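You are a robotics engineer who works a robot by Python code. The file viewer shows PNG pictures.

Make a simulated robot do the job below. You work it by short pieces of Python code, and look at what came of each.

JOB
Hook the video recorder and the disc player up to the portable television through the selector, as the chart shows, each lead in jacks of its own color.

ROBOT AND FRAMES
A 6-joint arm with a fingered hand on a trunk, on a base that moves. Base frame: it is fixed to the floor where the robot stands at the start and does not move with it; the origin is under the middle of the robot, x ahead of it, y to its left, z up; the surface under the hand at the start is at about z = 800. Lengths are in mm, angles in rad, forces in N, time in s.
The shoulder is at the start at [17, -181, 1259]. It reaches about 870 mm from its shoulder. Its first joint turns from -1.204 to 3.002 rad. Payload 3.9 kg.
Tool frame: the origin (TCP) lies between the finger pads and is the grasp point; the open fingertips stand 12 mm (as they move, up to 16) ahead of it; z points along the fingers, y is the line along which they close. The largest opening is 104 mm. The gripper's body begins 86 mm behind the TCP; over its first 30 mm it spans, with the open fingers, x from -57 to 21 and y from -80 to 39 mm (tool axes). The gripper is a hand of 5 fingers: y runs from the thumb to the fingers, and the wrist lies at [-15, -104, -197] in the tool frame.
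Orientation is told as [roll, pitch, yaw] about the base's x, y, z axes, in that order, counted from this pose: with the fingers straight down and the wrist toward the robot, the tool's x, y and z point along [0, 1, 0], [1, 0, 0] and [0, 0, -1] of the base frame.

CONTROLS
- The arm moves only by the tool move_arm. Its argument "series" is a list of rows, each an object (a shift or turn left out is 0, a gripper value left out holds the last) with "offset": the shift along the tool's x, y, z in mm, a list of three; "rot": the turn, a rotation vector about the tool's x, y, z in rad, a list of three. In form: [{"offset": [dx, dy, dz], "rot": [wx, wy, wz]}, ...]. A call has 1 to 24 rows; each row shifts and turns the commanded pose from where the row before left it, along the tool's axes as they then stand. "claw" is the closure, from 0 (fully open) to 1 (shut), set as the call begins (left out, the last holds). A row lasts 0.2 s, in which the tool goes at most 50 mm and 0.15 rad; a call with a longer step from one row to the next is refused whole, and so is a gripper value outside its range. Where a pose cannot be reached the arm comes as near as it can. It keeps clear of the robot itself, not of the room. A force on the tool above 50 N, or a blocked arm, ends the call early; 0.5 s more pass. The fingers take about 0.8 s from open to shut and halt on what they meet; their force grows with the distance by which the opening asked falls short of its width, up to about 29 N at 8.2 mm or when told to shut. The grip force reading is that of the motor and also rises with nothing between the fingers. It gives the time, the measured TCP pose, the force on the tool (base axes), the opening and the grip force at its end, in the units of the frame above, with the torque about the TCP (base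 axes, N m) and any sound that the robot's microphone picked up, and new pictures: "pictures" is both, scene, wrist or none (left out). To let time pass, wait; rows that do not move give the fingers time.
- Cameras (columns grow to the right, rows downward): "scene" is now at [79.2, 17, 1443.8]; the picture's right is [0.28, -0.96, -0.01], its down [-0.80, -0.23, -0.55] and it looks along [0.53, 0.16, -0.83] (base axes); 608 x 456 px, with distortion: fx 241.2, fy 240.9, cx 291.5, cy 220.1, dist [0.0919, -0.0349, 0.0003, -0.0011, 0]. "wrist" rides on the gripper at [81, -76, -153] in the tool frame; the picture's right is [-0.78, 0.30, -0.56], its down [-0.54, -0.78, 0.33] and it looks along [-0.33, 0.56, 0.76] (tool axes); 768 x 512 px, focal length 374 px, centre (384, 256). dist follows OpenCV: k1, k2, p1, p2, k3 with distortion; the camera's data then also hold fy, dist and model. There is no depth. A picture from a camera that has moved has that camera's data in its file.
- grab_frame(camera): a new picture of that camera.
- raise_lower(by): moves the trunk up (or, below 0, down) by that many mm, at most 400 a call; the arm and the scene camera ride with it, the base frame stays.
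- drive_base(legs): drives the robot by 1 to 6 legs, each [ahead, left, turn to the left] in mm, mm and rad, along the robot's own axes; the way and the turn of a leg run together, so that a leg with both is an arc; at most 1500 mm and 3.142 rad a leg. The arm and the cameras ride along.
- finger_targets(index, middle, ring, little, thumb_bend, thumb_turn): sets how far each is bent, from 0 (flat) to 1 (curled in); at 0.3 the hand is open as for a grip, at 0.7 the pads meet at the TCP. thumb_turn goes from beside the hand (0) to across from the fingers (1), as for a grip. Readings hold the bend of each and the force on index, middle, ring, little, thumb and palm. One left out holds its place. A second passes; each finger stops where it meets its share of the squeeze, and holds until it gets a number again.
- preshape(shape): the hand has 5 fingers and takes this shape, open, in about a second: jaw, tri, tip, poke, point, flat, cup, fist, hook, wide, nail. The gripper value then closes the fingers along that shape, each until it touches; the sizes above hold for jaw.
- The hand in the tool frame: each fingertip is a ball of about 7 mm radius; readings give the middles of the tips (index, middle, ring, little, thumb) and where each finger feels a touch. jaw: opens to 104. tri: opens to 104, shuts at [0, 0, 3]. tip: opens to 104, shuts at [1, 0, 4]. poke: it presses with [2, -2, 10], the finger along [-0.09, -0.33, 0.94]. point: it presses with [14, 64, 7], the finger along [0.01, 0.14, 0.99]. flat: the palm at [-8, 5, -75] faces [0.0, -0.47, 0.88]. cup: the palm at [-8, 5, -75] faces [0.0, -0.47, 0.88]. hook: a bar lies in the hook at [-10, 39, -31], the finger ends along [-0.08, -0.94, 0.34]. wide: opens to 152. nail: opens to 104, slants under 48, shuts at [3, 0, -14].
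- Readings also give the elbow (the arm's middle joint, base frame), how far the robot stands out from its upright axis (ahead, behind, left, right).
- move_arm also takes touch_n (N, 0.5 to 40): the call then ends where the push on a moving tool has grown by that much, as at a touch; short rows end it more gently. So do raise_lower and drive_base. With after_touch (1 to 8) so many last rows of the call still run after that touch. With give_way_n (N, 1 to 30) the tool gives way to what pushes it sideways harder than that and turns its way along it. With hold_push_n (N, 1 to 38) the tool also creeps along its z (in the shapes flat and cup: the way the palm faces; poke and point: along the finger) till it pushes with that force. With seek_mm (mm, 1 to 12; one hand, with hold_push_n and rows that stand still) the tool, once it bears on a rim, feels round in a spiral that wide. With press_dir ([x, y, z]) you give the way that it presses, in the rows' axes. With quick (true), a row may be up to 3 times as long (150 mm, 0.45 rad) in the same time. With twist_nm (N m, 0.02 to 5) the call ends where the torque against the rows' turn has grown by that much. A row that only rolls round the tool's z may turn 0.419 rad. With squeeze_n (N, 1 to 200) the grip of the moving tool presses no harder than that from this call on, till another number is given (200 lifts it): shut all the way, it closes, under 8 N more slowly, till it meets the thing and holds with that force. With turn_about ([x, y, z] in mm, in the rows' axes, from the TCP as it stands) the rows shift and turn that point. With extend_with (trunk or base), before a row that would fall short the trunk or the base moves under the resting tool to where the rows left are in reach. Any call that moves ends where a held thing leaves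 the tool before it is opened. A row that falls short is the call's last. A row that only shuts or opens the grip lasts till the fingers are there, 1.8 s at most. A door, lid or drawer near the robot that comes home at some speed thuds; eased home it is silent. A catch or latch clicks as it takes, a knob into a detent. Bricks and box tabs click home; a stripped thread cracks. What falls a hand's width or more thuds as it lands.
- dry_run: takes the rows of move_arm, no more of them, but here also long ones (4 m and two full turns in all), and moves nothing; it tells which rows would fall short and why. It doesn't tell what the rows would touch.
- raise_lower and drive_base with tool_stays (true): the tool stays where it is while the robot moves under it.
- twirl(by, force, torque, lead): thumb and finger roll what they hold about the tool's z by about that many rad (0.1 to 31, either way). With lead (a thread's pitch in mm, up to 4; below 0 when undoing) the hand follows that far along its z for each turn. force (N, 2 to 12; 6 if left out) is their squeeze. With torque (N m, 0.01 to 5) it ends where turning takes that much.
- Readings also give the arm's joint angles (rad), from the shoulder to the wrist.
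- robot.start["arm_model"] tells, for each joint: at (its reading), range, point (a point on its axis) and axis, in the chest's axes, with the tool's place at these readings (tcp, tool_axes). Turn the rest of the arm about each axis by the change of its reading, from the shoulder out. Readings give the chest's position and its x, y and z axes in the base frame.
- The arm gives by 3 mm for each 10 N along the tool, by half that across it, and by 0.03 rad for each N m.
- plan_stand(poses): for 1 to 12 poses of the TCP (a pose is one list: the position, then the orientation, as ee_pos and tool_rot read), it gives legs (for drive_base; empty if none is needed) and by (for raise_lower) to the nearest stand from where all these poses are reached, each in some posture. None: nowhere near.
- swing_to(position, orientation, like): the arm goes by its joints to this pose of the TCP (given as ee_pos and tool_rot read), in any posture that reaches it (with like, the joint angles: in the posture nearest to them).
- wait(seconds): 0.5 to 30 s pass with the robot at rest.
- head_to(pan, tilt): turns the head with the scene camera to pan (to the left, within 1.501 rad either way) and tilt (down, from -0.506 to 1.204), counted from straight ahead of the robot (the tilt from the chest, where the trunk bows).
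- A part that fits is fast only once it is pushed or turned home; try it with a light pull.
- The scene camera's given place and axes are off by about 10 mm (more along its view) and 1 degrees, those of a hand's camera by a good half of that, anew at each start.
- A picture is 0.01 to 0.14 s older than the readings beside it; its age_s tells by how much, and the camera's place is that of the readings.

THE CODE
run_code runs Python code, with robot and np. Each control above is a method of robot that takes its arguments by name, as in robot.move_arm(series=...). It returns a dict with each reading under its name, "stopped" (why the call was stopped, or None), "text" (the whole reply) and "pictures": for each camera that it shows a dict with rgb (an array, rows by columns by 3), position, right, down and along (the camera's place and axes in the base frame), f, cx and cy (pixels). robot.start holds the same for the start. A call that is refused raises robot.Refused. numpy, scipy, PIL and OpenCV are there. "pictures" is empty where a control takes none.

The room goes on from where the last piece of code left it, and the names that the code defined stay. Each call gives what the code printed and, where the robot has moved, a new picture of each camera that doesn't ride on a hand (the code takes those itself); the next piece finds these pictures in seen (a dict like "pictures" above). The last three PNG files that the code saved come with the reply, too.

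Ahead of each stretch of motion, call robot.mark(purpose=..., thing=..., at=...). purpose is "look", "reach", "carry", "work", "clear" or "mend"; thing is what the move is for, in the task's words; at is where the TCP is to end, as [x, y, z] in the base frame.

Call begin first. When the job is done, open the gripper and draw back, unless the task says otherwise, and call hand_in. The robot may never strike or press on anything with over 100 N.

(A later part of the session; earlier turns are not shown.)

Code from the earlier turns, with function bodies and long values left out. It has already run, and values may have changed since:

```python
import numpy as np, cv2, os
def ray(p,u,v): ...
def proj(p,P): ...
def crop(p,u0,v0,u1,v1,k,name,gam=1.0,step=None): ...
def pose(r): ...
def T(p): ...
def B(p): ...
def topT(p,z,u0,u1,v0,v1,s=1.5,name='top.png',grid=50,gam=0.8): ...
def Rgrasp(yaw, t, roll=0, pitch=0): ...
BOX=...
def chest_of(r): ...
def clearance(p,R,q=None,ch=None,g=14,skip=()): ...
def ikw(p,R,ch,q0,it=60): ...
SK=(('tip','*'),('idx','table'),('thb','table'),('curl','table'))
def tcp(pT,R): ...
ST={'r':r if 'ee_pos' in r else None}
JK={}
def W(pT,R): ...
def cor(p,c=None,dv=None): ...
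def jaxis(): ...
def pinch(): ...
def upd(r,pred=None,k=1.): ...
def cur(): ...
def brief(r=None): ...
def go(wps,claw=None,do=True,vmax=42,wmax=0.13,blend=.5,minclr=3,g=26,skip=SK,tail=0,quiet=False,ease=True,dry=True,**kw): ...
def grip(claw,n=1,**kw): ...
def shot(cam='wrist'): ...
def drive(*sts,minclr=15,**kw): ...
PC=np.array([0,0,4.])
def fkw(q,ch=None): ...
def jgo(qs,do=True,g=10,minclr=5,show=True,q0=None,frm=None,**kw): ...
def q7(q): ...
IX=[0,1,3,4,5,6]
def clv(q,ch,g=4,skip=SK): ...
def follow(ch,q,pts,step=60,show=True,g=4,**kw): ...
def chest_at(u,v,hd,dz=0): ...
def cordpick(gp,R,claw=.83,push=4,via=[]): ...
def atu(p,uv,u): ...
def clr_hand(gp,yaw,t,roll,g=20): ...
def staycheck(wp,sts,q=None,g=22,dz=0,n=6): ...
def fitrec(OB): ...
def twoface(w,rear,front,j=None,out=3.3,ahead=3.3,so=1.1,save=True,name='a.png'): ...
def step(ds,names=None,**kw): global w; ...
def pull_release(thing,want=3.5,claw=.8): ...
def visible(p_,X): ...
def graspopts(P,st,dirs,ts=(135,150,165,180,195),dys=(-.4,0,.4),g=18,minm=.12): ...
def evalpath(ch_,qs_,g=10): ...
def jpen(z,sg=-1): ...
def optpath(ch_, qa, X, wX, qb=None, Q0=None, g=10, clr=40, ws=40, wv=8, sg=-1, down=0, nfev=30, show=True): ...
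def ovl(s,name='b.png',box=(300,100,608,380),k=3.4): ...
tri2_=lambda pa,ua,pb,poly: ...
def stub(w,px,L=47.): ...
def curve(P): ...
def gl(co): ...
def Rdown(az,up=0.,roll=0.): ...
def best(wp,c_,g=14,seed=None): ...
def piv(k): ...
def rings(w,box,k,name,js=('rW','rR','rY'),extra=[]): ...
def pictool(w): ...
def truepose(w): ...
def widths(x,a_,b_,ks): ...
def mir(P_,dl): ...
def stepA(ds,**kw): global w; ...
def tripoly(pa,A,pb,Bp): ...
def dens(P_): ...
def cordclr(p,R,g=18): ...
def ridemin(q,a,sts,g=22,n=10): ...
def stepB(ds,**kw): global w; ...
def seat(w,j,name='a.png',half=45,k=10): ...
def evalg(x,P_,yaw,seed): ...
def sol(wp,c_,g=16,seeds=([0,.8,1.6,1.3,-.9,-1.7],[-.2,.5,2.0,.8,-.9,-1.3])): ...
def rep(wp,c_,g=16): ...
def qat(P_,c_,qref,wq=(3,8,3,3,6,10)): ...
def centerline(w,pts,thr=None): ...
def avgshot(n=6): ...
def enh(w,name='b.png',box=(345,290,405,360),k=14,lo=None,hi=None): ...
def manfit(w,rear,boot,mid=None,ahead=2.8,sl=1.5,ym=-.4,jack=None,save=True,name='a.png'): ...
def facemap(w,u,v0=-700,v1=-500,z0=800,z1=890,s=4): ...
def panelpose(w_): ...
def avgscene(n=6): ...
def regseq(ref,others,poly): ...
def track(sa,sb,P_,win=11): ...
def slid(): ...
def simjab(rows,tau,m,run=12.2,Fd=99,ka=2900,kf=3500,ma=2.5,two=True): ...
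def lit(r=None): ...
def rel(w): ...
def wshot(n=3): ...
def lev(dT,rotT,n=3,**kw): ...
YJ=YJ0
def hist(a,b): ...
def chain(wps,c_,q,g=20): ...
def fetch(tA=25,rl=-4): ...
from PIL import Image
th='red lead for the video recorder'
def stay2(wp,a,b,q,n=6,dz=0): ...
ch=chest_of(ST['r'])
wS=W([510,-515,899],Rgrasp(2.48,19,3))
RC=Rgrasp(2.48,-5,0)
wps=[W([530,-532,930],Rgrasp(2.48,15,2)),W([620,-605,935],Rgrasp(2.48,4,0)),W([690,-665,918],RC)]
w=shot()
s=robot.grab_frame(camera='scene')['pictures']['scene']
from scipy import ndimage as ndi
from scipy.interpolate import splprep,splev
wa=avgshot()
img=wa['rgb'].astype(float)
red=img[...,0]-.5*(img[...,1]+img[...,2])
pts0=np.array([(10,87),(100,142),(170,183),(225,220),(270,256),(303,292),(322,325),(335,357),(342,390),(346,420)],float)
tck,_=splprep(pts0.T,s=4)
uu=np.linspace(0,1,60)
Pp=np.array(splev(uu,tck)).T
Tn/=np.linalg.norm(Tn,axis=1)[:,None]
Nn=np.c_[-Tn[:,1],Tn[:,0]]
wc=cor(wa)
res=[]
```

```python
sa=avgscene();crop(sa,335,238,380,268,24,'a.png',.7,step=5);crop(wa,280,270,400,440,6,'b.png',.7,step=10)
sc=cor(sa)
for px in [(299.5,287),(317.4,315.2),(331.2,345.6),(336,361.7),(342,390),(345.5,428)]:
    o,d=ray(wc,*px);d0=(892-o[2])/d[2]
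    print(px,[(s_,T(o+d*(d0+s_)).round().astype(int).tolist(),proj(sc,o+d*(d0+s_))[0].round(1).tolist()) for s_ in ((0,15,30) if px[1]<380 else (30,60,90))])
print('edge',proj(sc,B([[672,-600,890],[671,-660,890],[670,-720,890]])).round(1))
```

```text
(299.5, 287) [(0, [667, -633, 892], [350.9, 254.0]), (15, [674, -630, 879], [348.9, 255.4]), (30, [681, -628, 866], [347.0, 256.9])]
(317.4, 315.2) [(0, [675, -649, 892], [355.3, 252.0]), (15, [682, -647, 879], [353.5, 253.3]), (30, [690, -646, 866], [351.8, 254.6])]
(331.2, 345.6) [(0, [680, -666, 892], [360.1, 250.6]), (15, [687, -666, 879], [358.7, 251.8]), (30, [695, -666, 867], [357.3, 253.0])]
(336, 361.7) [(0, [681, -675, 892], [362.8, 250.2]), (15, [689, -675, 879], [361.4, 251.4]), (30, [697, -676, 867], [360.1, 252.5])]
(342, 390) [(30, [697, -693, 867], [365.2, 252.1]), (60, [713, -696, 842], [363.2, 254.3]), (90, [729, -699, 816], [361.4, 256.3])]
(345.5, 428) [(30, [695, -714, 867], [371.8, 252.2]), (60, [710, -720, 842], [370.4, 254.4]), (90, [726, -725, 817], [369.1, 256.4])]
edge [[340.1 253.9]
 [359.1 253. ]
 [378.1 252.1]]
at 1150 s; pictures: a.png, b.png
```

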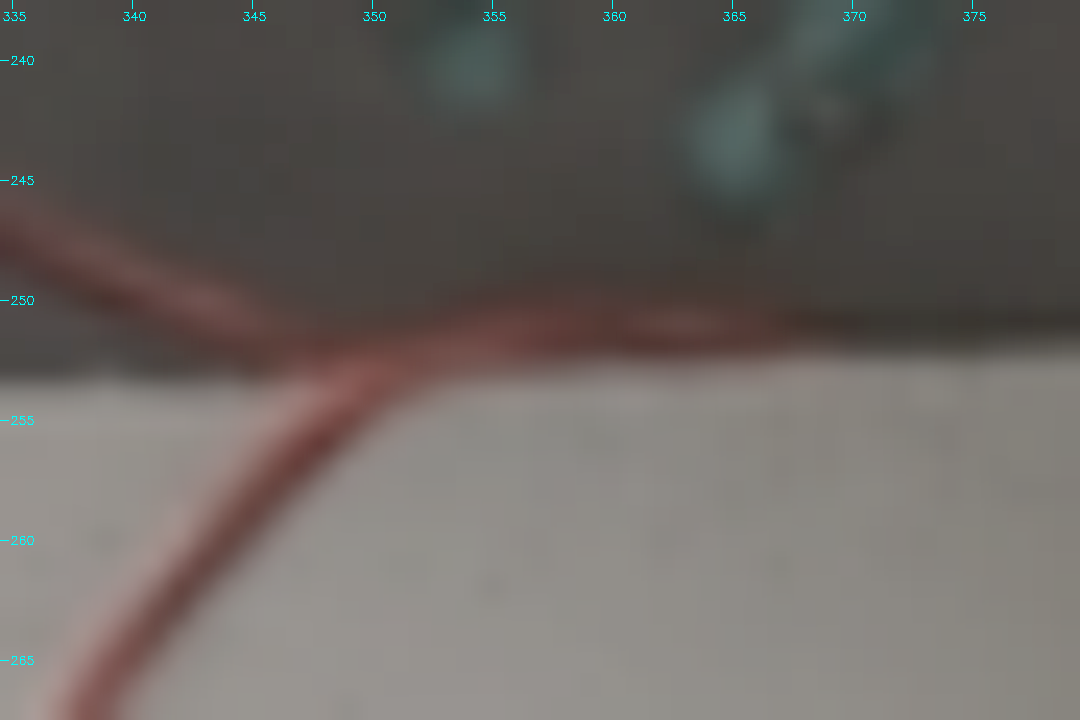

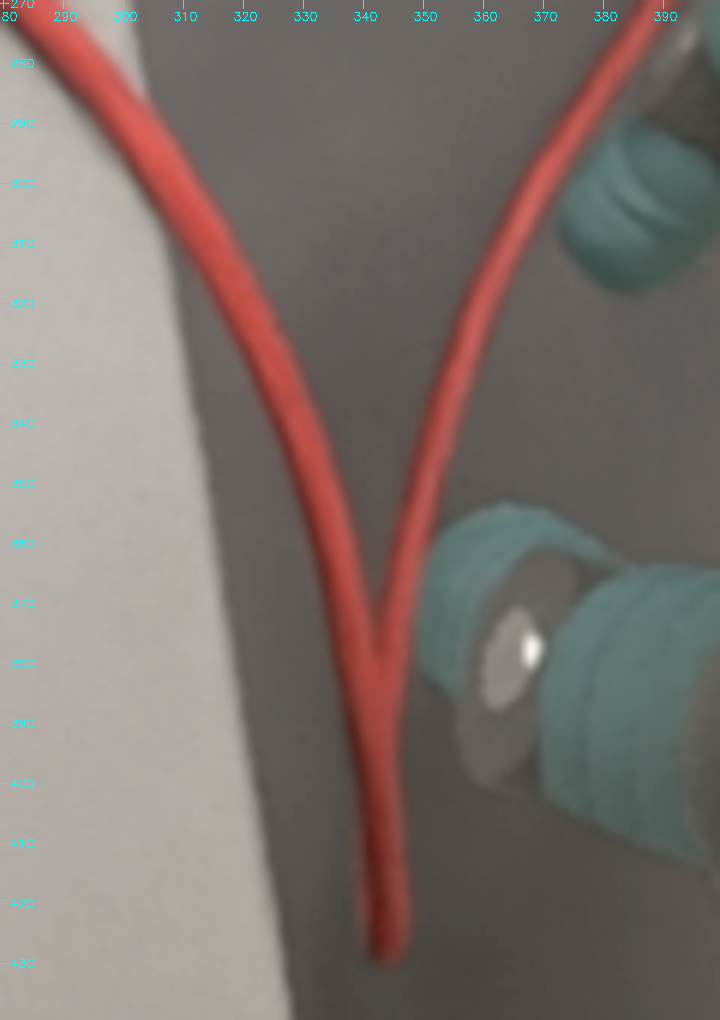

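```python
BOX['disc']=([388,-845,800],[672,-477,890])
RC=Rgrasp(2.56,0,10);zc=T(RC[:,2]);P3=np.array([697.,-693,868]);gC=P3+11*zc+[1.5,0,0]
print(zc.round(2),gC.round(1))
chain([W(gC-42*zc,RC),W(gC-20*zc,RC),W(gC,RC)],chest_of(ST['r']),np.array(ST['r']['joint angles']),g=26)
```

```text
[-0.1  -0.15 -0.98] [ 697.5 -694.6  857.2]
     [ 701. -689.  899.] 0.0 [ 1.03  0.58  0.86  0.75 -1.65 -1.  ] 0.36 (28.0, 'thb', 'disc') (56.0, 'wrist', 'wallR')
     [ 699. -692.  877.] 0.0 [ 1.    0.58  0.83  0.76 -1.61 -1.03] 0.4 (10.0, 'thb', 'disc') (53.0, 'wrist', 'wallR')
     [ 697. -695.  857.] 0.0 [ 0.99  0.58  0.8   0.76 -1.57 -1.06] 0.44 (5.0, 'thb', 'disc') (50.0, 'wrist', 'wallR')
at 1150 s; pictures: none, as the robot has not moved
```

```python
robot.mark(purpose='reach',thing=th,at=tcp(gC,RC).tolist())
r=go([W(gC-48*zc,RC),W(gC-25*zc,RC)],claw=.79,vmax=20,g=24,quiet=True,tail=1)
wb=avgshot();Image.fromarray(wb['rgb']).save('b.png');wbc=cor(wb)
k=5;u0,v0=280,240;im=crop(wb,u0,v0,440,420,k,None,.8,step=10)
for px in [(299.5,287),(317.4,315.2),(331.2,345.6),(336,361.7),(342,390),(344,412),(344.5,428)]:
    o,d=ray(wc,*px);d0=(892-o[2])/d[2]
    for s_ in range(0,70,10):
        x=proj(wbc,o+d*(d0+s_))[0];cv2.circle(im,(int((x[0]-u0+.5)*k),int((x[1]-v0+.5)*k)),2 if s_ else 4,(0,255,0),-1)
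Image.fromarray(im).save('a.png')
```

```text
t 1151.7 | pinch [ 700.1 -691.3  884.4] F [-0.4  0.5 -0.1] gap 20.4 grip 0.1 ff [0.0, 0.0, 0.0, 0.0, 0.1, 0.0] q [ 0.97  0.59  0.93  0.77 -1.64 -0.97]
   >> stops so far: 2
   miss [ 0.3 -0.3  2.6]
at 1152 s; pictures: scene, b.png, a.png
```

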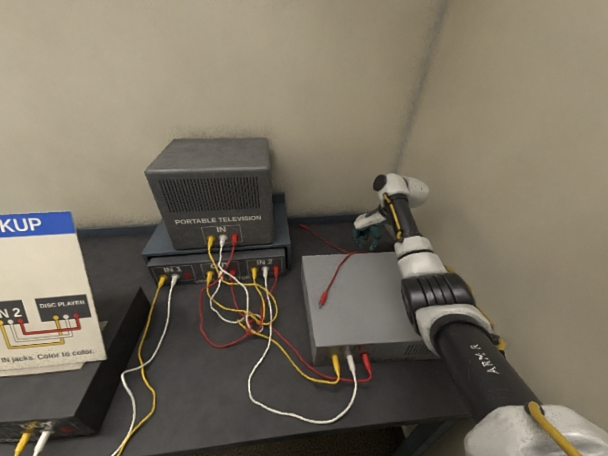

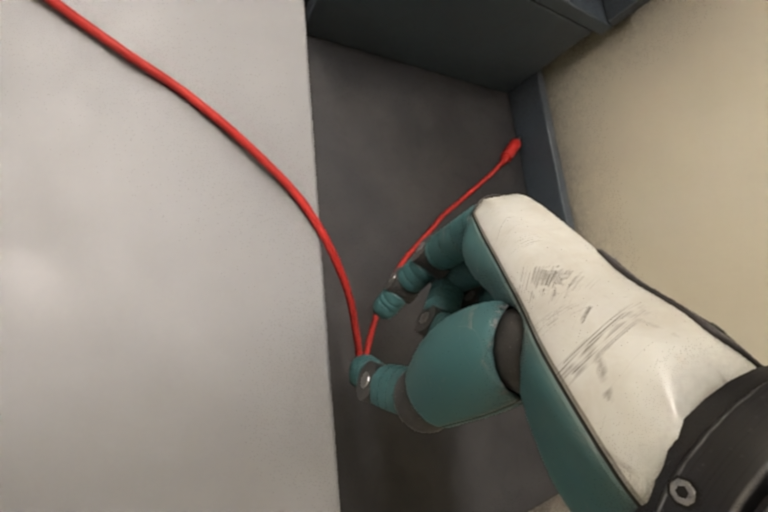

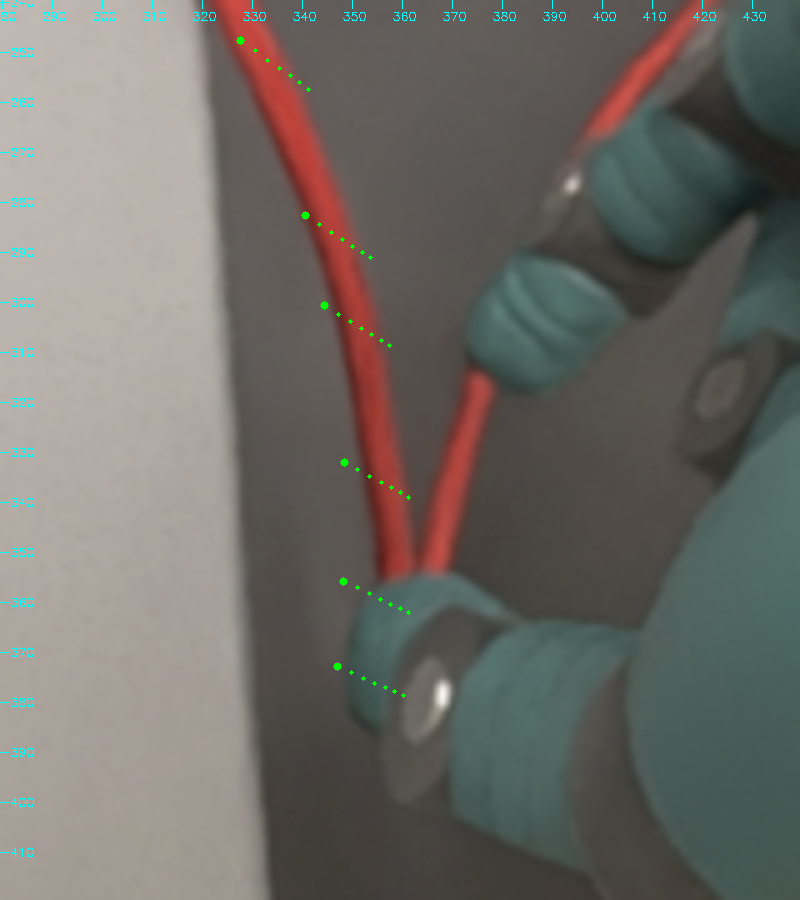

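```python
def trace(wi,pts,half=9,n=80):
    im_=wi['rgb'].astype(float);rd=im_[...,0]-.5*(im_[...,1]+im_[...,2]);pts=np.array(pts,float)
    tck,_=splprep(pts.T,s=3);uu=np.linspace(0,1,n);Pp=np.array(splev(uu,tck)).T;Tn=np.array(splev(uu,tck,der=1)).T;Tn/=np.linalg.norm(Tn,axis=1)[:,None];Nn=np.c_[-Tn[:,1],Tn[:,0]];out=[];wd=[]
    for p_,t_,n_ in zip(Pp,Tn,Nn):
        ss=np.arange(-half,half+.01,.1);prof=np.mean([ndi.map_coordinates(rd,[(p_[1]+k*t_[1]+ss*n_[1]),(p_[0]+k*t_[0]+ss*n_[0])],order=1) for k in(-2,-1,0,1,2)],0)
        bg=np.percentile(prof,15);i=(prof-.5*np.abs(ss)).argmax();hf=bg+(prof[i]-bg)*.45;a=i;b=i
        while a>0 and prof[a]>hf:a-=1
        while b<len(ss)-1 and prof[b]>hf:b+=1
        out.append(p_+(ss[a]+ss[b])/2*n_);wd.append(ss[b]-ss[a])
    return np.array(out),np.array(wd)
C2,wd2=trace(wb,[(150,70),(200,106),(250,148),(290,188),(318,227),(338,266),(351,302),(356,330),(359,352)],n=200)
for m in [r_[0] for r_ in res[24:54:2]]+[np.array([339.5,378]),np.array([341.5,390]),np.array([343,402.])]:
    o,d=ray(wc,*m);d0=(892-o[2])/d[2];ss=np.arange(-40,90,.5);X=proj(wbc,o+d*(d0+ss[:,None]));D=np.linalg.norm(X[:,None]-C2[None],axis=2);i=D.min(1).argmin()
    print(m.round(),ss[i],round(D.min(),1),T(o+d*(d0+ss[i])).round(1),'w2',round(wd2[D[i].argmin()]*np.linalg.norm(o+d*(d0+ss[i])-wbc['position'])/374,2))
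print(T(truepose(wb)[0]+truepose(wb)[1]@PC),pinch())
```

```text
[184. 189.] -17.5 0.2 [ 612.  -588.6  907.3] w2 3.84
[198. 199.] -39.0 0.0 [ 611.6 -601.3  926.2] w2 3.35
[212. 209.] 43.0 0.0 [ 639.9 -573.8  854.2] w2 5.05
[225. 218.] 14.5 0.0 [ 637.9 -589.8  879.3] w2 4.35
[239. 229.] 22.5 0.0 [ 646.8 -593.1  872.2] w2 4.49
[252. 239.] 8.0 0.1 [ 648.  -603.5  885. ] w2 4.36
[265. 250.] 15.5 0.1 [ 657.1 -607.7  878.4] w2 4.24
[277. 262.] 9.0 0.1 [ 660.6 -616.   884.2] w2 4.14
[289. 274.] 12.0 0.1 [ 667.4 -622.7  881.6] w2 4.18
[299. 287.] 10.0 0.1 [ 671.6 -630.9  883.4] w2 4.23
[309. 301.] 8.5 0.4 [ 675.2 -639.4  884.7] w2 4.18
[317. 315.] 12.5 0.1 [ 680.9 -647.7  881.3] w2 4.15
[325. 330.] 16.5 0.4 [ 686.1 -656.5  877.9] w2 4.02
[331. 346.] 23.5 0.5 [ 692.  -665.8  872.1] w2 3.77
[336. 362.] 27.0 0.3 [ 695.  -675.7  869.2] w2 3.83
[340. 378.] 30.5 0.4 [ 697.2 -685.7  866.3] w2 3.89
[342. 390.] 41.0 0.4 [ 702.5 -693.8  857.5] w2 4.02
[343. 402.] 64.5 0.6 [ 714.4 -704.2  837.9] w2 7.91
[ 699.981 -691.735  885.056] [ 699.995 -691.125  883.162]
at 1152 s; pictures: none, as the robot has not moved
```

```python
r=go([W(gC,RC)],vmax=10,g=22,quiet=True,tail=1,minclr=0)
w=shot();crop(w,280,240,440,420,5,'a.png',.8,step=10)
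```

```text
t 1152.7 | pinch [ 695.4 -694.3  858. ] F [-0.  -0.1 -0.5] gap 20.4 grip 0.0 ff [0.0, 0.0, 0.0, 0.0, 0.0, 0.0] q [ 0.95  0.58  0.88  0.78 -1.59 -1.02]
   >> stops so far: 2
at 1153 s; pictures: scene, a.png
```

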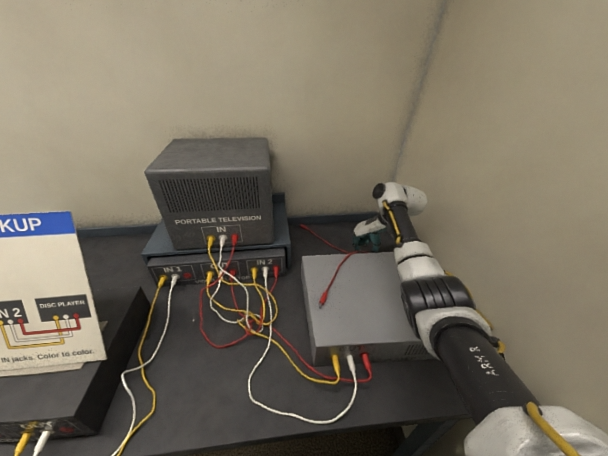

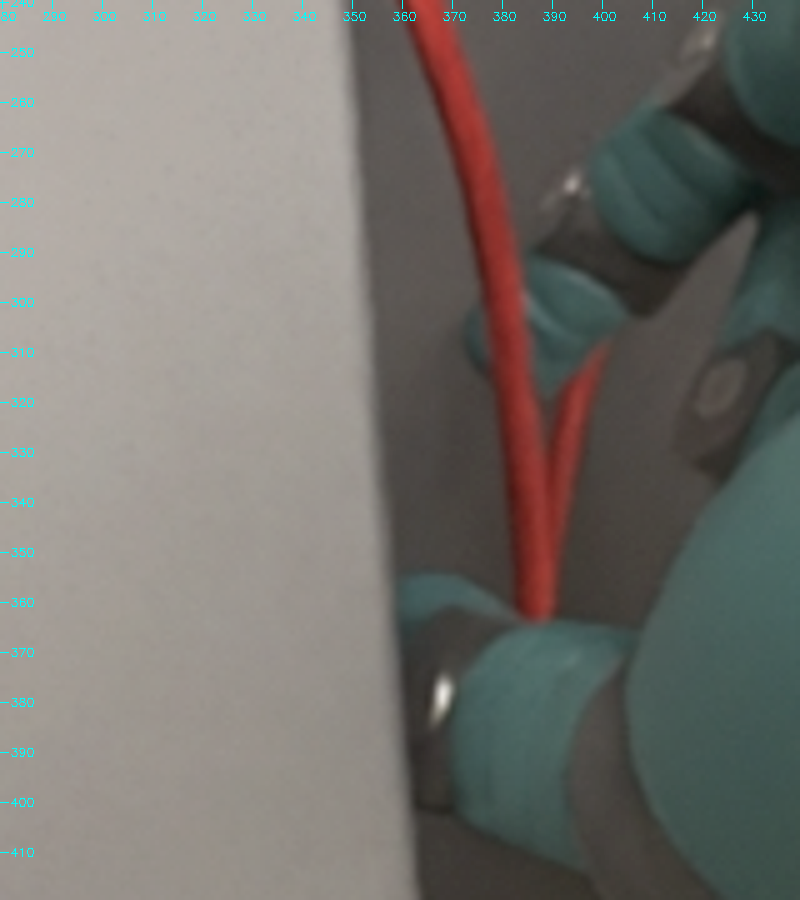

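```python
r=grip(1.0,n=1,squeeze_n=12);print(r['fingertips'])
w=shot();crop(w,280,240,440,420,5,'a.png',.8,step=10)
```

```text
t 1154.1 | pinch [ 695.3 -694.   857.8] F [-1.  -0.4  0.4] gap 0.0 grip 12.2 ff [0.0, 0.1, 0.1, 0.0, 0.1, 0.0] q [ 0.95  0.58  0.88  0.78 -1.59 -1.01]
   >> stops so far: 2
[[2.4, 1.8, 3.9], [-9.5, -4.0, -48.2], [-24.9, -6.8, -56.9], [-36.1, -8.7, -63.0], [0.2, -5.0, 4.0]]
at 1154 s; pictures: scene, a.png
```

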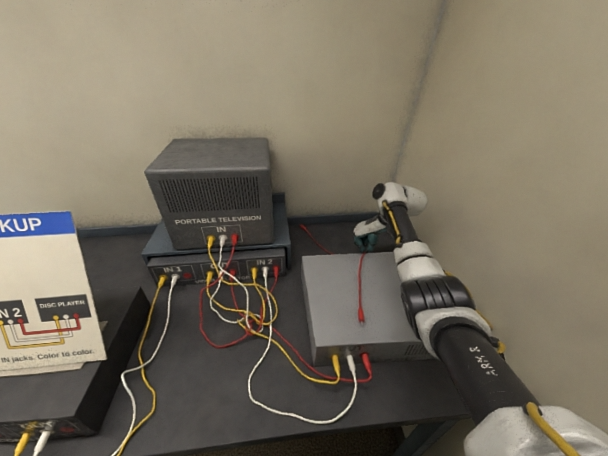

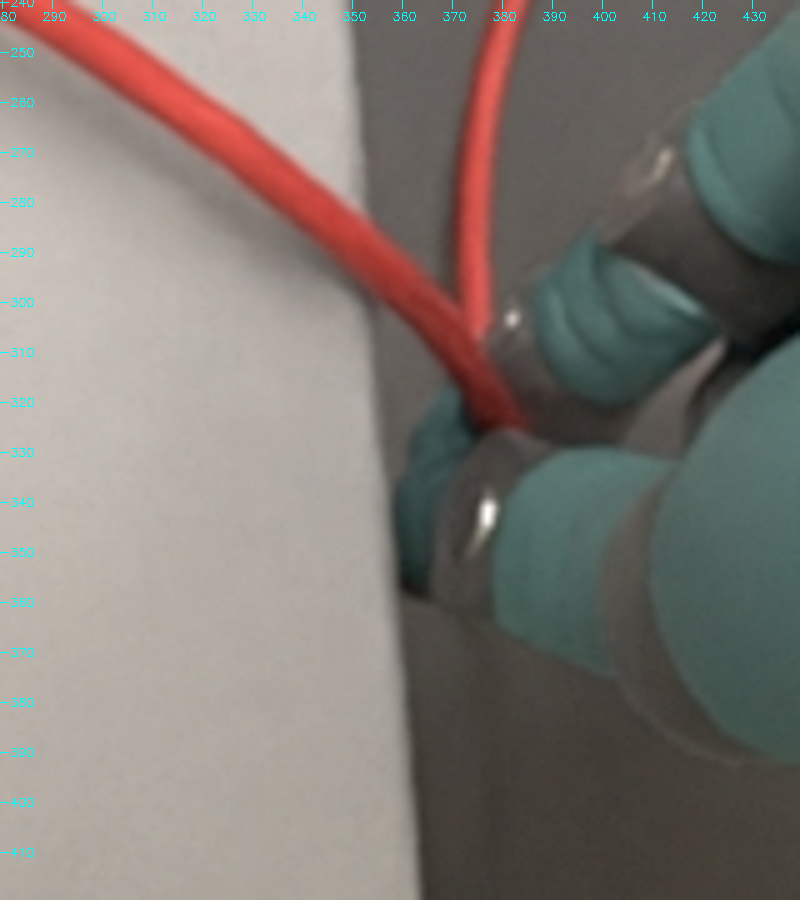

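```python
ST['est']=pose(ST['r'])
c0_=chest_at(18,-390,.283,0);qn=np.array(ST['r']['joint angles'])
p_,R_=cur();qa,e=ikw(p_+[0,0,55],R_,c0_,qn,it=150);print(qa[IX].round(2),e)
X=[(703,-688,970),(712,-672,1040),(720,-655,1110),(725,-645,1180),(725,-640,1250),(715,-640,1310),(700,-645,1360)]
Ql=optpath(c0_,qa,X,1.,g=0,clr=50,down=150)
for q_ in Ql[-3:]:
    p_,R_=fkw(q_,c0_);print(T(R_.T).round(2).tolist())
cR=chest_at(-215,75,.31);p_,R_=fkw(Ql[-1],cR);print('at R',T(p_+R_@PC).round(),clearance(p_,R_,Ql[-1],cR,0,SK)[:2])
```

```text
[ 0.97  0.56  0.77  0.74 -1.55 -1.06] 0.03808966055835731
    [ 703. -688.  970.] [ 1.02  0.58  0.87  0.77 -1.65 -1.  ] z [-0.1 -0.1 -1. ] (50.0, 'wrist', 'wallR')
    [ 712. -672. 1040.] [ 1.09  0.59  0.97  0.81 -1.74 -0.94] z [-0.  -0.1 -1. ] (55.0, 'wrist', 'wallR')
    [ 720. -655. 1110.] [ 1.16  0.59  1.07  0.86 -1.79 -0.88] z [ 0.1 -0.  -1. ] (61.0, 'wrist', 'wallR')
    [ 725. -645. 1180.] [ 1.23  0.6   1.15  0.89 -1.8  -0.83] z [ 0.2 -0.  -1. ] (63.0, 'wrist', 'wallR')
    [ 725. -640. 1250.] [ 1.31  0.62  1.23  0.92 -1.8  -0.79] z [ 0.3  0.  -0.9] (62.0, 'wrist', 'wallR')
    [ 715. -640. 1310.] [ 1.37  0.64  1.3   0.94 -1.8  -0.75] z [ 0.4  0.  -0.9] (58.0, 'wrist', 'wallR')
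    [ 700. -645. 1360.] [ 1.42  0.66  1.37  0.96 -1.8  -0.71] z [ 0.5  0.1 -0.9] (52.0, 'wrist', 'wallR')
[[-0.8, 0.53, -0.27], [0.5, 0.84, 0.2], [0.33, 0.02, -0.94]]
[[-0.76, 0.55, -0.34], [0.48, 0.83, 0.27], [0.43, 0.04, -0.9]]
[[-0.72, 0.57, -0.4], [0.46, 0.82, 0.33], [0.51, 0.05, -0.86]]
at R [ 474. -161. 1360.] [(219.0, 'idx', 'chart'), (303.0, 'idx', 'tv')]
at 1154 s; pictures: none, as the robot has not moved
```

```python
robot.mark(purpose='carry',thing=th,at=fkw(Ql[-1],c0_)[0].tolist())
r=upd(robot.raise_lower(by=55));brief();assert not r['stopped']
r=jgo(Ql[:3],g=0,show=False,vmax=26)
w=shot();s=robot.grab_frame(camera='scene')['pictures']['scene'];Image.fromarray(w['rgb']).save('b.png');crop(s,270,130,470,340,5,'a.png',.7,step=10)
```

```text
t 1155.5 | pinch [ 695.3 -695.3  913. ] F [-0.7 -0.3  0.5] gap 0.0 grip 11.9 ff [0.0, 0.0, 0.0, 0.0, 0.0, 0.0] q [ 0.98  0.56  0.77  0.73 -1.56 -1.06]
   >> stops so far: 2
rows 10 [(49.0, 'idx', 'disc', 0), (50.0, 'wrist', 'wallR', 0), (184.0, 'palm', 'table', 0), (190.0, 'palm', 'wallB', 6)]
t 1158.0 | pinch [ 720.1 -649.2 1112.6] F [ 0.2  0.4 -0.2] gap 0.0 grip 12.2 ff [0.0, 0.1, 0.1, 0.0, 0.1, 0.0] q [ 1.17  0.58  1.08  0.84 -1.8  -0.86]
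   >> stops so far: 2
   miss [1.  0.3 2.6]
at 1158 s; pictures: scene, b.png, a.png
```

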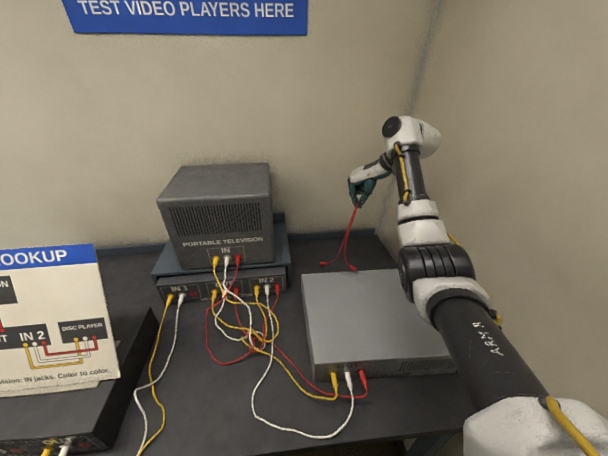

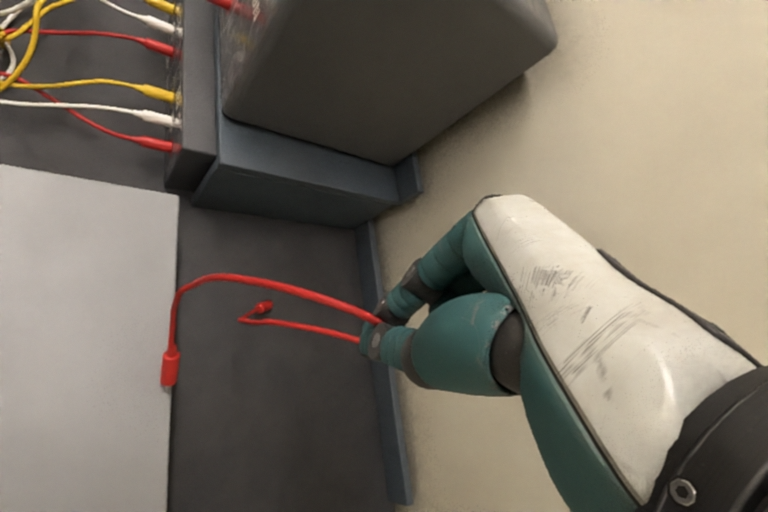

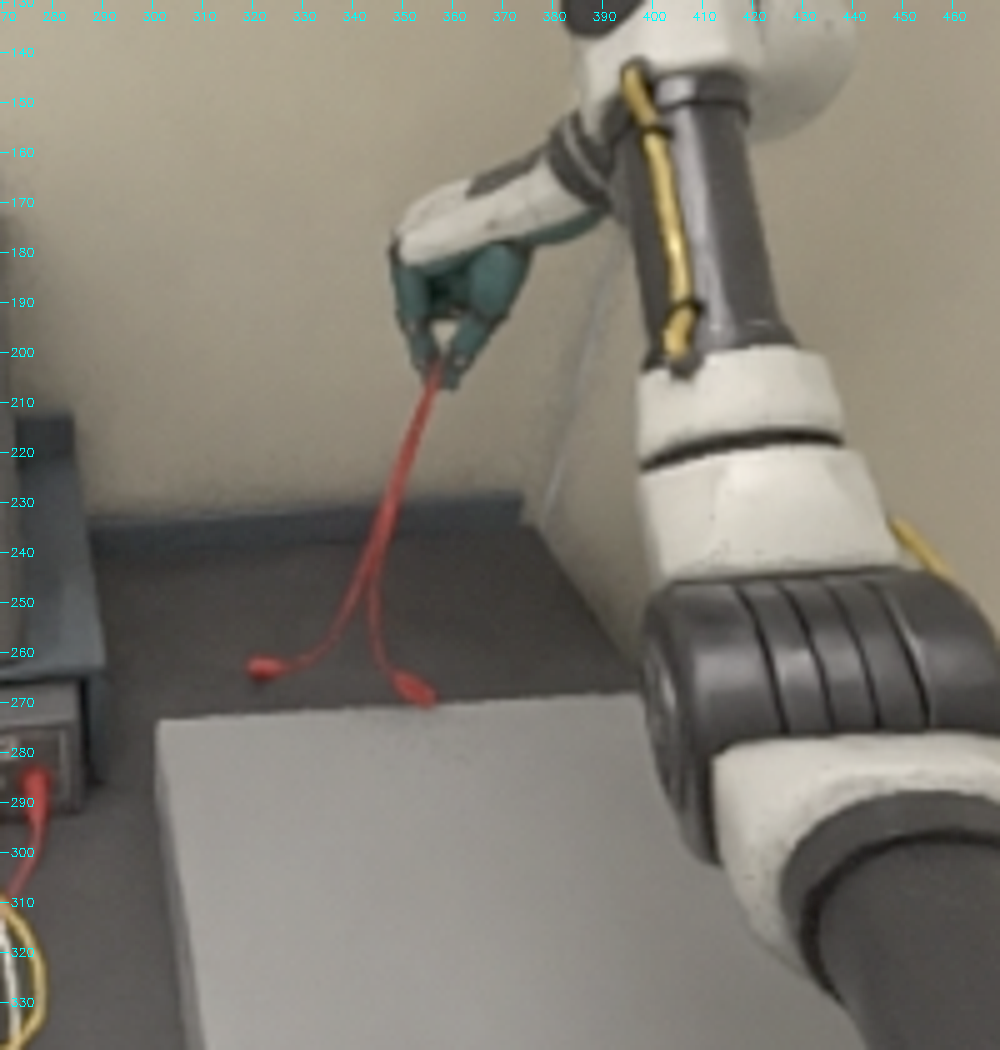

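```python
r=jgo(Ql[3:],g=0,show=False,vmax=30)
w=shot();s=robot.grab_frame(camera='scene')['pictures']['scene'];Image.fromarray(w['rgb']).save('b.png');crop(s,270,40,470,280,4,'a.png',.7,step=10)
```

```text
rows 10 [(55.0, 'wrist', 'wallR', 9), (190.0, 'palm', 'wallB', 0), (215.0, 'idx', 'tv', 0), (265.0, 'elbow', 'disc', 6)]
t 1161.0 | pinch [ 698.8 -640.9 1358.4] F [ 0.6  0.  -0.3] gap 0.0 grip 12.0 ff [0.1, 0.1, 0.1, 0.0, 0.0, 0.1] q [ 1.42  0.65  1.38  0.96 -1.81 -0.7 ]
   >> stops so far: 2
at 1161 s; pictures: scene, b.png, a.png
```

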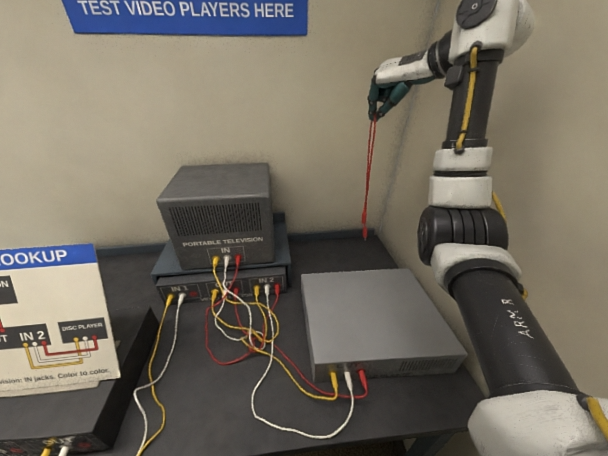

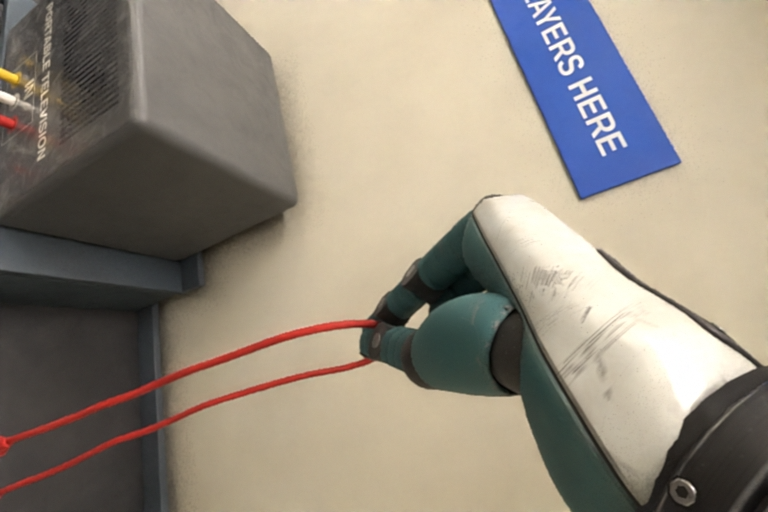

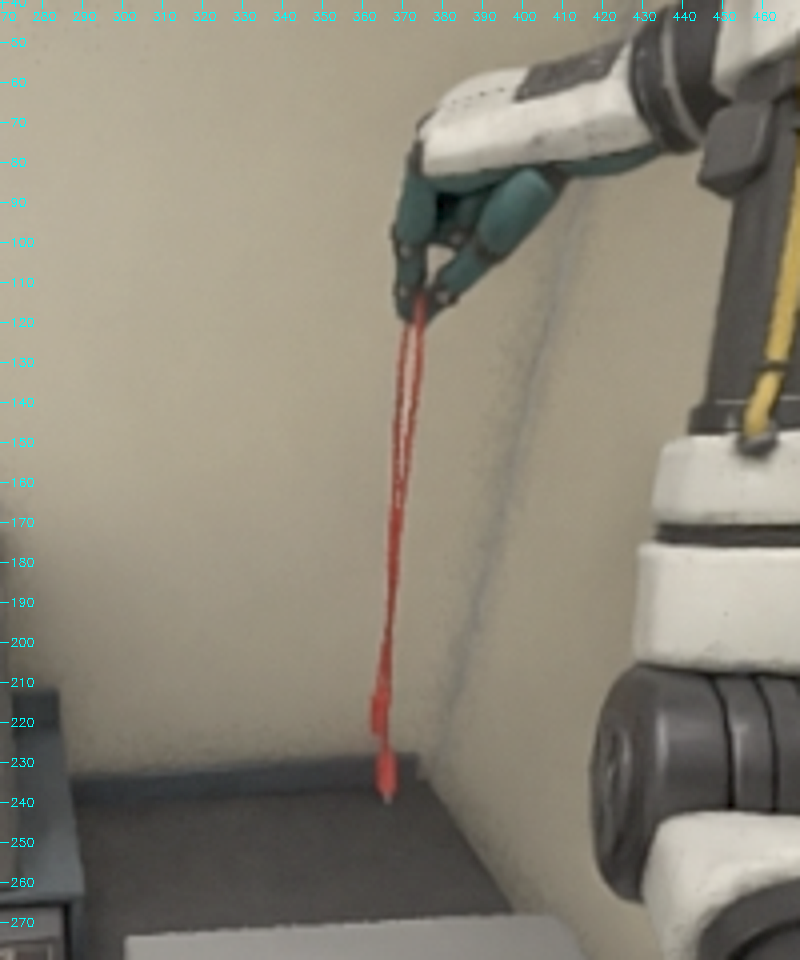

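```python
sc=cor(s)
for px,uv in [((364,225),(680,-628)),((366,240),(720,-655))]:
    o,d=ray(sc,*px);o=T(o);d=T(d);k=(np.array(uv)-o[:2])@d[:2]/(d[:2]@d[:2]);print((o+k*d).round())
hist(798,880)
```

```text
[ 667. -656. 1077.]
[ 703. -689.  991.]
799 S88 [ 634 -115 1467] y 0.49 t 112 r 8 [ 1.53  0.58  1.39  1.43 -1.72 -1.46] b [-18   1] 0.3 -1 g 5.2 0.0
804 W267 [ 521 -174 1255] y -1.17 t 139 r 31 [ 0.82 -0.03  2.35 -0.45 -1.8  -0.59] b [-18   1] 0.3 -1 g 5.5 0.0
808 W268 [ 389 -321 1066] y -2.08 t 137 r 25 [ 0.11  0.16  2.29 -1.09 -1.76  0.14] b [-18   1] 0.3 -1 g 5.5 0.0
811 W269 [ 367 -209  829] y -2.55 t -164 r -15 [-0.34  0.29  2.29 -0.09 -1.63  1.53] b [-18   1] 0.3 -1 g 5.2 0.0
816 W270 [ 370 -208  829] y -2.54 t -164 r -15 [ 0.18  0.55  1.65  0.22 -1.47  1.42] b [-217   73] 0.31 -1 g 5.1 0.0
821 W271 [ 213 -236  961] y -2.51 t -176 r 17 [-0.22  0.46  2.36 -0.49 -1.82  1.25] b [-217   73] 0.31 -1 g 5.7 0.0
824 W272 [ 361 -246  814] y -2.94 t -172 r 0 [ 0.27  0.36  1.45 -0.3  -1.6   1.64] b [-217   73] 0.31 0 g 5.2 0.0
826 W273 [ 361 -246  814] y -2.94 t -172 r 0 [ 0.27  0.36  1.45 -0.3  -1.6   1.64] b [-217   73] 0.31 0 g 0.0 46.4
831 W274 [ 368 -220  813] y -1.54 t -138 r 5 [-0.01  0.93  1.34  1.8  -0.67 -0.17] b [-217   73] 0.31 -1 g 0.0 22.6
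833 W275 [ 365 -226  809] y -1.5 t -137 r 0 [ 0.08  0.91  1.24  1.75 -0.84 -0.15] b [-217   73] 0.31 -1 g 8.3 7.6
835 W276 [ 366 -225  831] y -1.5 t -137 r 0 [ 0.04  0.96  1.33  1.76 -0.81 -0.08] b [-217   73] 0.31 -1 g 4.1 6.6
840 W277 [ 282 -174  875] y -3.13 t -135 r -20 [-0.2   0.31  2.12 -0.3  -1.49  2.35] b [-217   73] 0.31 0 g 3.9 7.4
842 W278 [269  22 878] y -3.14 t -135 r -20 [-0.2   0.32  2.12 -0.3  -1.49  2.35] b [-224  272] 0.31 -1 g 3.9 7.4
844 W279 [288  24 844] y -3.14 t -135 r -20 [-0.16  0.27  1.98 -0.33 -1.38  2.36] b [-224  271] 0.31 0 g 3.8 7.5
845 W280 [295  28 845] y -3.14 t -135 r -20 [-0.13  0.26  1.96 -0.33 -1.38  2.34] b [-224  271] 0.31 0 g 4.2 7.5
846 W281 [301  26 846] y -3.14 t -135 r -20 [-0.11  0.26  1.94 -0.33 -1.38  2.34] b [-224  271] 0.31 0 g 3.7 5.4
847 W283 [302  26 844] y -3.14 t -135 r -20 [-0.11  0.26  1.94 -0.33 -1.38  2.34] b [-224  271] 0.31 0 g 0.1 18.6
848 W284 [297  30 835] y -3.14 t -135 r -20 [-0.12  0.24  1.92 -0.35 -1.35  2.35] b [-224  271] 0.31 0 g 0.1 21.3
851 W285 [299  29 841] y -3.14 t -135 r -20 [-0.11  0.25  1.93 -0.34 -1.38  2.34] b [-224  271] 0.31 0 g 8.9 10.6
852 W286 [302  29 838] y -3.14 t -135 r -20 [-0.1   0.25  1.92 -0.34 -1.37  2.34] b [-224  271] 0.31 -1 g 11.7 9.7
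854 W287 [307  28 839] y 3.14 t -135 r -20 [-0.08  0.26  1.89 -0.33 -1.37  2.34] b [-224  271] 0.31 -1 g 12.2 9.7
855 W288 [308  29 837] y 3.14 t -136 r -20 [-0.07  0.25  1.88 -0.34 -1.37  2.33] b [-224  271] 0.31 0 g 13.0 10.3
856 W289 [313  30 837] y 2.98 t -139 r -20 [ 0.02  0.18  1.82 -0.42 -1.51  2.38] b [-224  271] 0.31 -1 g 13.0 10.4
861 W290 [309  30 839] y 2.98 t -139 r -20 [ 0.    0.18  1.84 -0.42 -1.51  2.38] b [-224  271] 0.31 0 g 0.0 21.0
870 W291 [ 485 -230  939] y 0.32 t 152 r -23 [ 0.    1.02  2.19  1.15 -1.4  -1.28] b [-20  -3] 0.3 0 g 0.1 20.9
874 W292 [ 637 -129  838] y 0.42 t 134 r -10 [ 0.43  0.44  1.41  1.07 -1.28 -2.12] b [-20  -3] 0.3 -1 g 0.0 20.9
877 W293 [ 649 -136  809] y 0.41 t 132 r -4 [ 0.5   0.45  1.16  1.26 -1.22 -2.3 ] b [-20  -3] 0.3 -1 g 9.5 6.0
878 W294 [ 638 -133  825] y 0.42 t 132 r -4 [ 0.44  0.47  1.3   1.25 -1.23 -2.2 ] b [-20  -3] 0.3 -1 g 3.6 8.1
at 1161 s; pictures: none, as the robot has not moved
```

```python
hist(736,764)
ja=jaxis();print(JK['rR'],ja)
for st in [(-215,75,.31),(-215,40,.31),(-215,75,.2),(-235,60,.3)]:
    c_=chest_at(*st);print(st)
    for wp in [W([440,-200,807.3],Rgrasp(0,132.5)),W([330,-150,850],Rgrasp(0,134)),W([270,-60,860],Rgrasp(0,135)),W(JK['rR']-38*ja,Rgrasp(YJ,135)),W(JK['rR']-17*ja,Rgrasp(YJ,135))]:
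        print('   ',rep(wp,c_))
```

```text
739 W246 [ 449 -123  867] y 0.35 t 142 r -1 [ 0.58  0.73  1.05  1.44 -1.4  -2.16] b [-233  119] 0.35 -1 g 0.1 22.3
740 W247 [ 425 -109  832] y 0.48 t 134 r 0 [ 0.46  0.74  1.05  1.61 -1.35 -2.42] b [-233  119] 0.35 -1 g 0.0 22.3
745 W248 [ 405 -116  817] y 0.44 t 133 r 0 [ 0.34  0.77  1.15  1.68 -1.25 -2.41] b [-233  119] 0.35 -1 g 3.9 5.4
749 W249 [282 -41 838] y 0.06 t 136 r 0 [-0.34  0.8   2.08  0.98 -0.64 -1.32] b [-233  119] 0.35 0 g 4.1 5.4
751 W250 [287  58 847] y 0.03 t 136 r 0 [-0.11  0.28  2.1   0.63 -1.05 -1.4 ] b [-233  119] 0.35 0 g 4.2 5.4
753 W251 [290  60 846] y -0.04 t 136 r 0 [-0.1   0.21  2.09  0.53 -1.04 -1.37] b [-233  119] 0.35 0 g 4.2 5.4
754 W252 [300  62 846] y -0.04 t 136 r 0 [-0.07  0.21  2.06  0.54 -1.04 -1.38] b [-233  119] 0.35 0 g 6.6 4.4
756 W253 [304  62 846] y -0.04 t 136 r 0 [-0.06  0.21  2.05  0.54 -1.04 -1.38] b [-233  119] 0.35 -1 g 9.5 4.7
757 W254 [307  63 844] y -0.04 t 136 r 0 [-0.05  0.22  2.03  0.55 -1.04 -1.38] b [-233  119] 0.35 0 g 11.9 5.2
758 W255 [310  61 845] y -0.03 t 136 r 0 [-0.04  0.23  2.02  0.57 -1.03 -1.38] b [-233  119] 0.35 -1 g 11.6 4.9
760 W256 [306  61 846] y -0.04 t 136 r 0 [-0.05  0.22  2.04  0.55 -1.03 -1.38] b [-233  119] 0.35 -1 g 0.0 21.4
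[325.581  -7.323 841.117] [1.   0.01 0.  ]
(-215, 75, 0.31)
    ([0.19, 0.75, 1.33, 1.5, -0.82, -2.03], (105.0, 'palm', 'chart'))
    ([-0.33, 0.97, 1.96, 1.21, -0.5, -1.42], (87.0, 'palm', 'table'))
    ([-0.34, 0.6, 2.22, 0.75, -0.8, -1.24], (120.0, 'palm', 'table'))
    ([-0.17, 0.28, 2.13, 0.65, -1.0, -1.43], (95.0, 'palm', 'table'))
    ([-0.11, 0.29, 2.07, 0.67, -1.01, -1.45], (85.0, 'palm', 'table'))
(-215, 40, 0.31)
    ([0.19, 0.67, 1.4, 1.36, -0.82, -1.93], (105.0, 'palm', 'chart'))
    ([-0.24, 0.8, 2.0, 1.04, -0.65, -1.37], (87.0, 'palm', 'table'))
    ([-0.25, 0.38, 2.23, 0.66, -0.97, -1.33], (120.0, 'palm', 'table'))
    ([-0.11, 0.11, 2.11, 0.54, -1.09, -1.51], (95.0, 'palm', 'table'))
    ([-0.05, 0.13, 2.05, 0.56, -1.08, -1.5], (85.0, 'palm', 'table'))
(-215, 75, 0.2)
    ([0.36, 0.58, 1.24, 1.34, -0.96, -2.08], (105.0, 'palm', 'chart'))
    ([-0.09, 0.71, 1.91, 1.16, -0.82, -1.58], (87.0, 'palm', 'table'))
    ([-0.17, 0.38, 2.17, 0.78, -1.03, -1.45], (120.0, 'palm', 'table'))
    ([-0.06, 0.11, 2.07, 0.63, -1.15, -1.6], (95.0, 'palm', 'table'))
    ([0.01, 0.12, 2.0, 0.65, -1.15, -1.61], (85.0, 'palm', 'table'))
(-235, 60, 0.3)
    ([0.3, 0.67, 1.25, 1.41, -0.88, -2.05], (105.0, 'palm', 'chart'))
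    ([-0.18, 0.83, 1.91, 1.16, -0.67, -1.47], (87.0, 'palm', 'table'))
    ([-0.21, 0.48, 2.17, 0.74, -0.92, -1.32], (120.0, 'palm', 'table'))
    ([-0.08, 0.2, 2.06, 0.62, -1.05, -1.48], (95.0, 'palm', 'table'))
    ([-0.01, 0.21, 1.99, 0.64, -1.06, -1.49], (85.0, 'palm', 'table'))
at 1161 s; pictures: none, as the robot has not moved
```

```python
Rst=(-220,70,.28)
cR=chest_at(*Rst);p_,R_=fkw(np.array(ST['r']['joint angles']),cR);print('at R',T(p_+R_@PC).round())
robot.mark(purpose='carry',thing=th,at=tcp([255,-300,825],Rgrasp(-.3,160)).tolist())
r=drive(Rst);ST['est']=pose(r)
s=avgscene();w=shot();Image.fromarray(s['rgb']).resize((1216,912),Image.LANCZOS).save('a.png');im=topT(s,802,250,720,-420,20,s=2,name='b.png')
```

```text
at R [ 460. -182. 1362.]
ride (120.0, 'wrist', 'wallR')
t 1165.6 | pinch [ 455.  -172.4 1359.8] F [-0.4  0.3  0. ] gap 0.0 grip 11.9 ff [0.0, 0.0, 0.1, 0.0, 0.0, 0.0] q [ 1.42  0.65  1.38  0.96 -1.81 -0.7 ]
   >> stops so far: 2
   base [-228.   83.] 0.284
at 1167 s; pictures: scene, a.png, b.png
```

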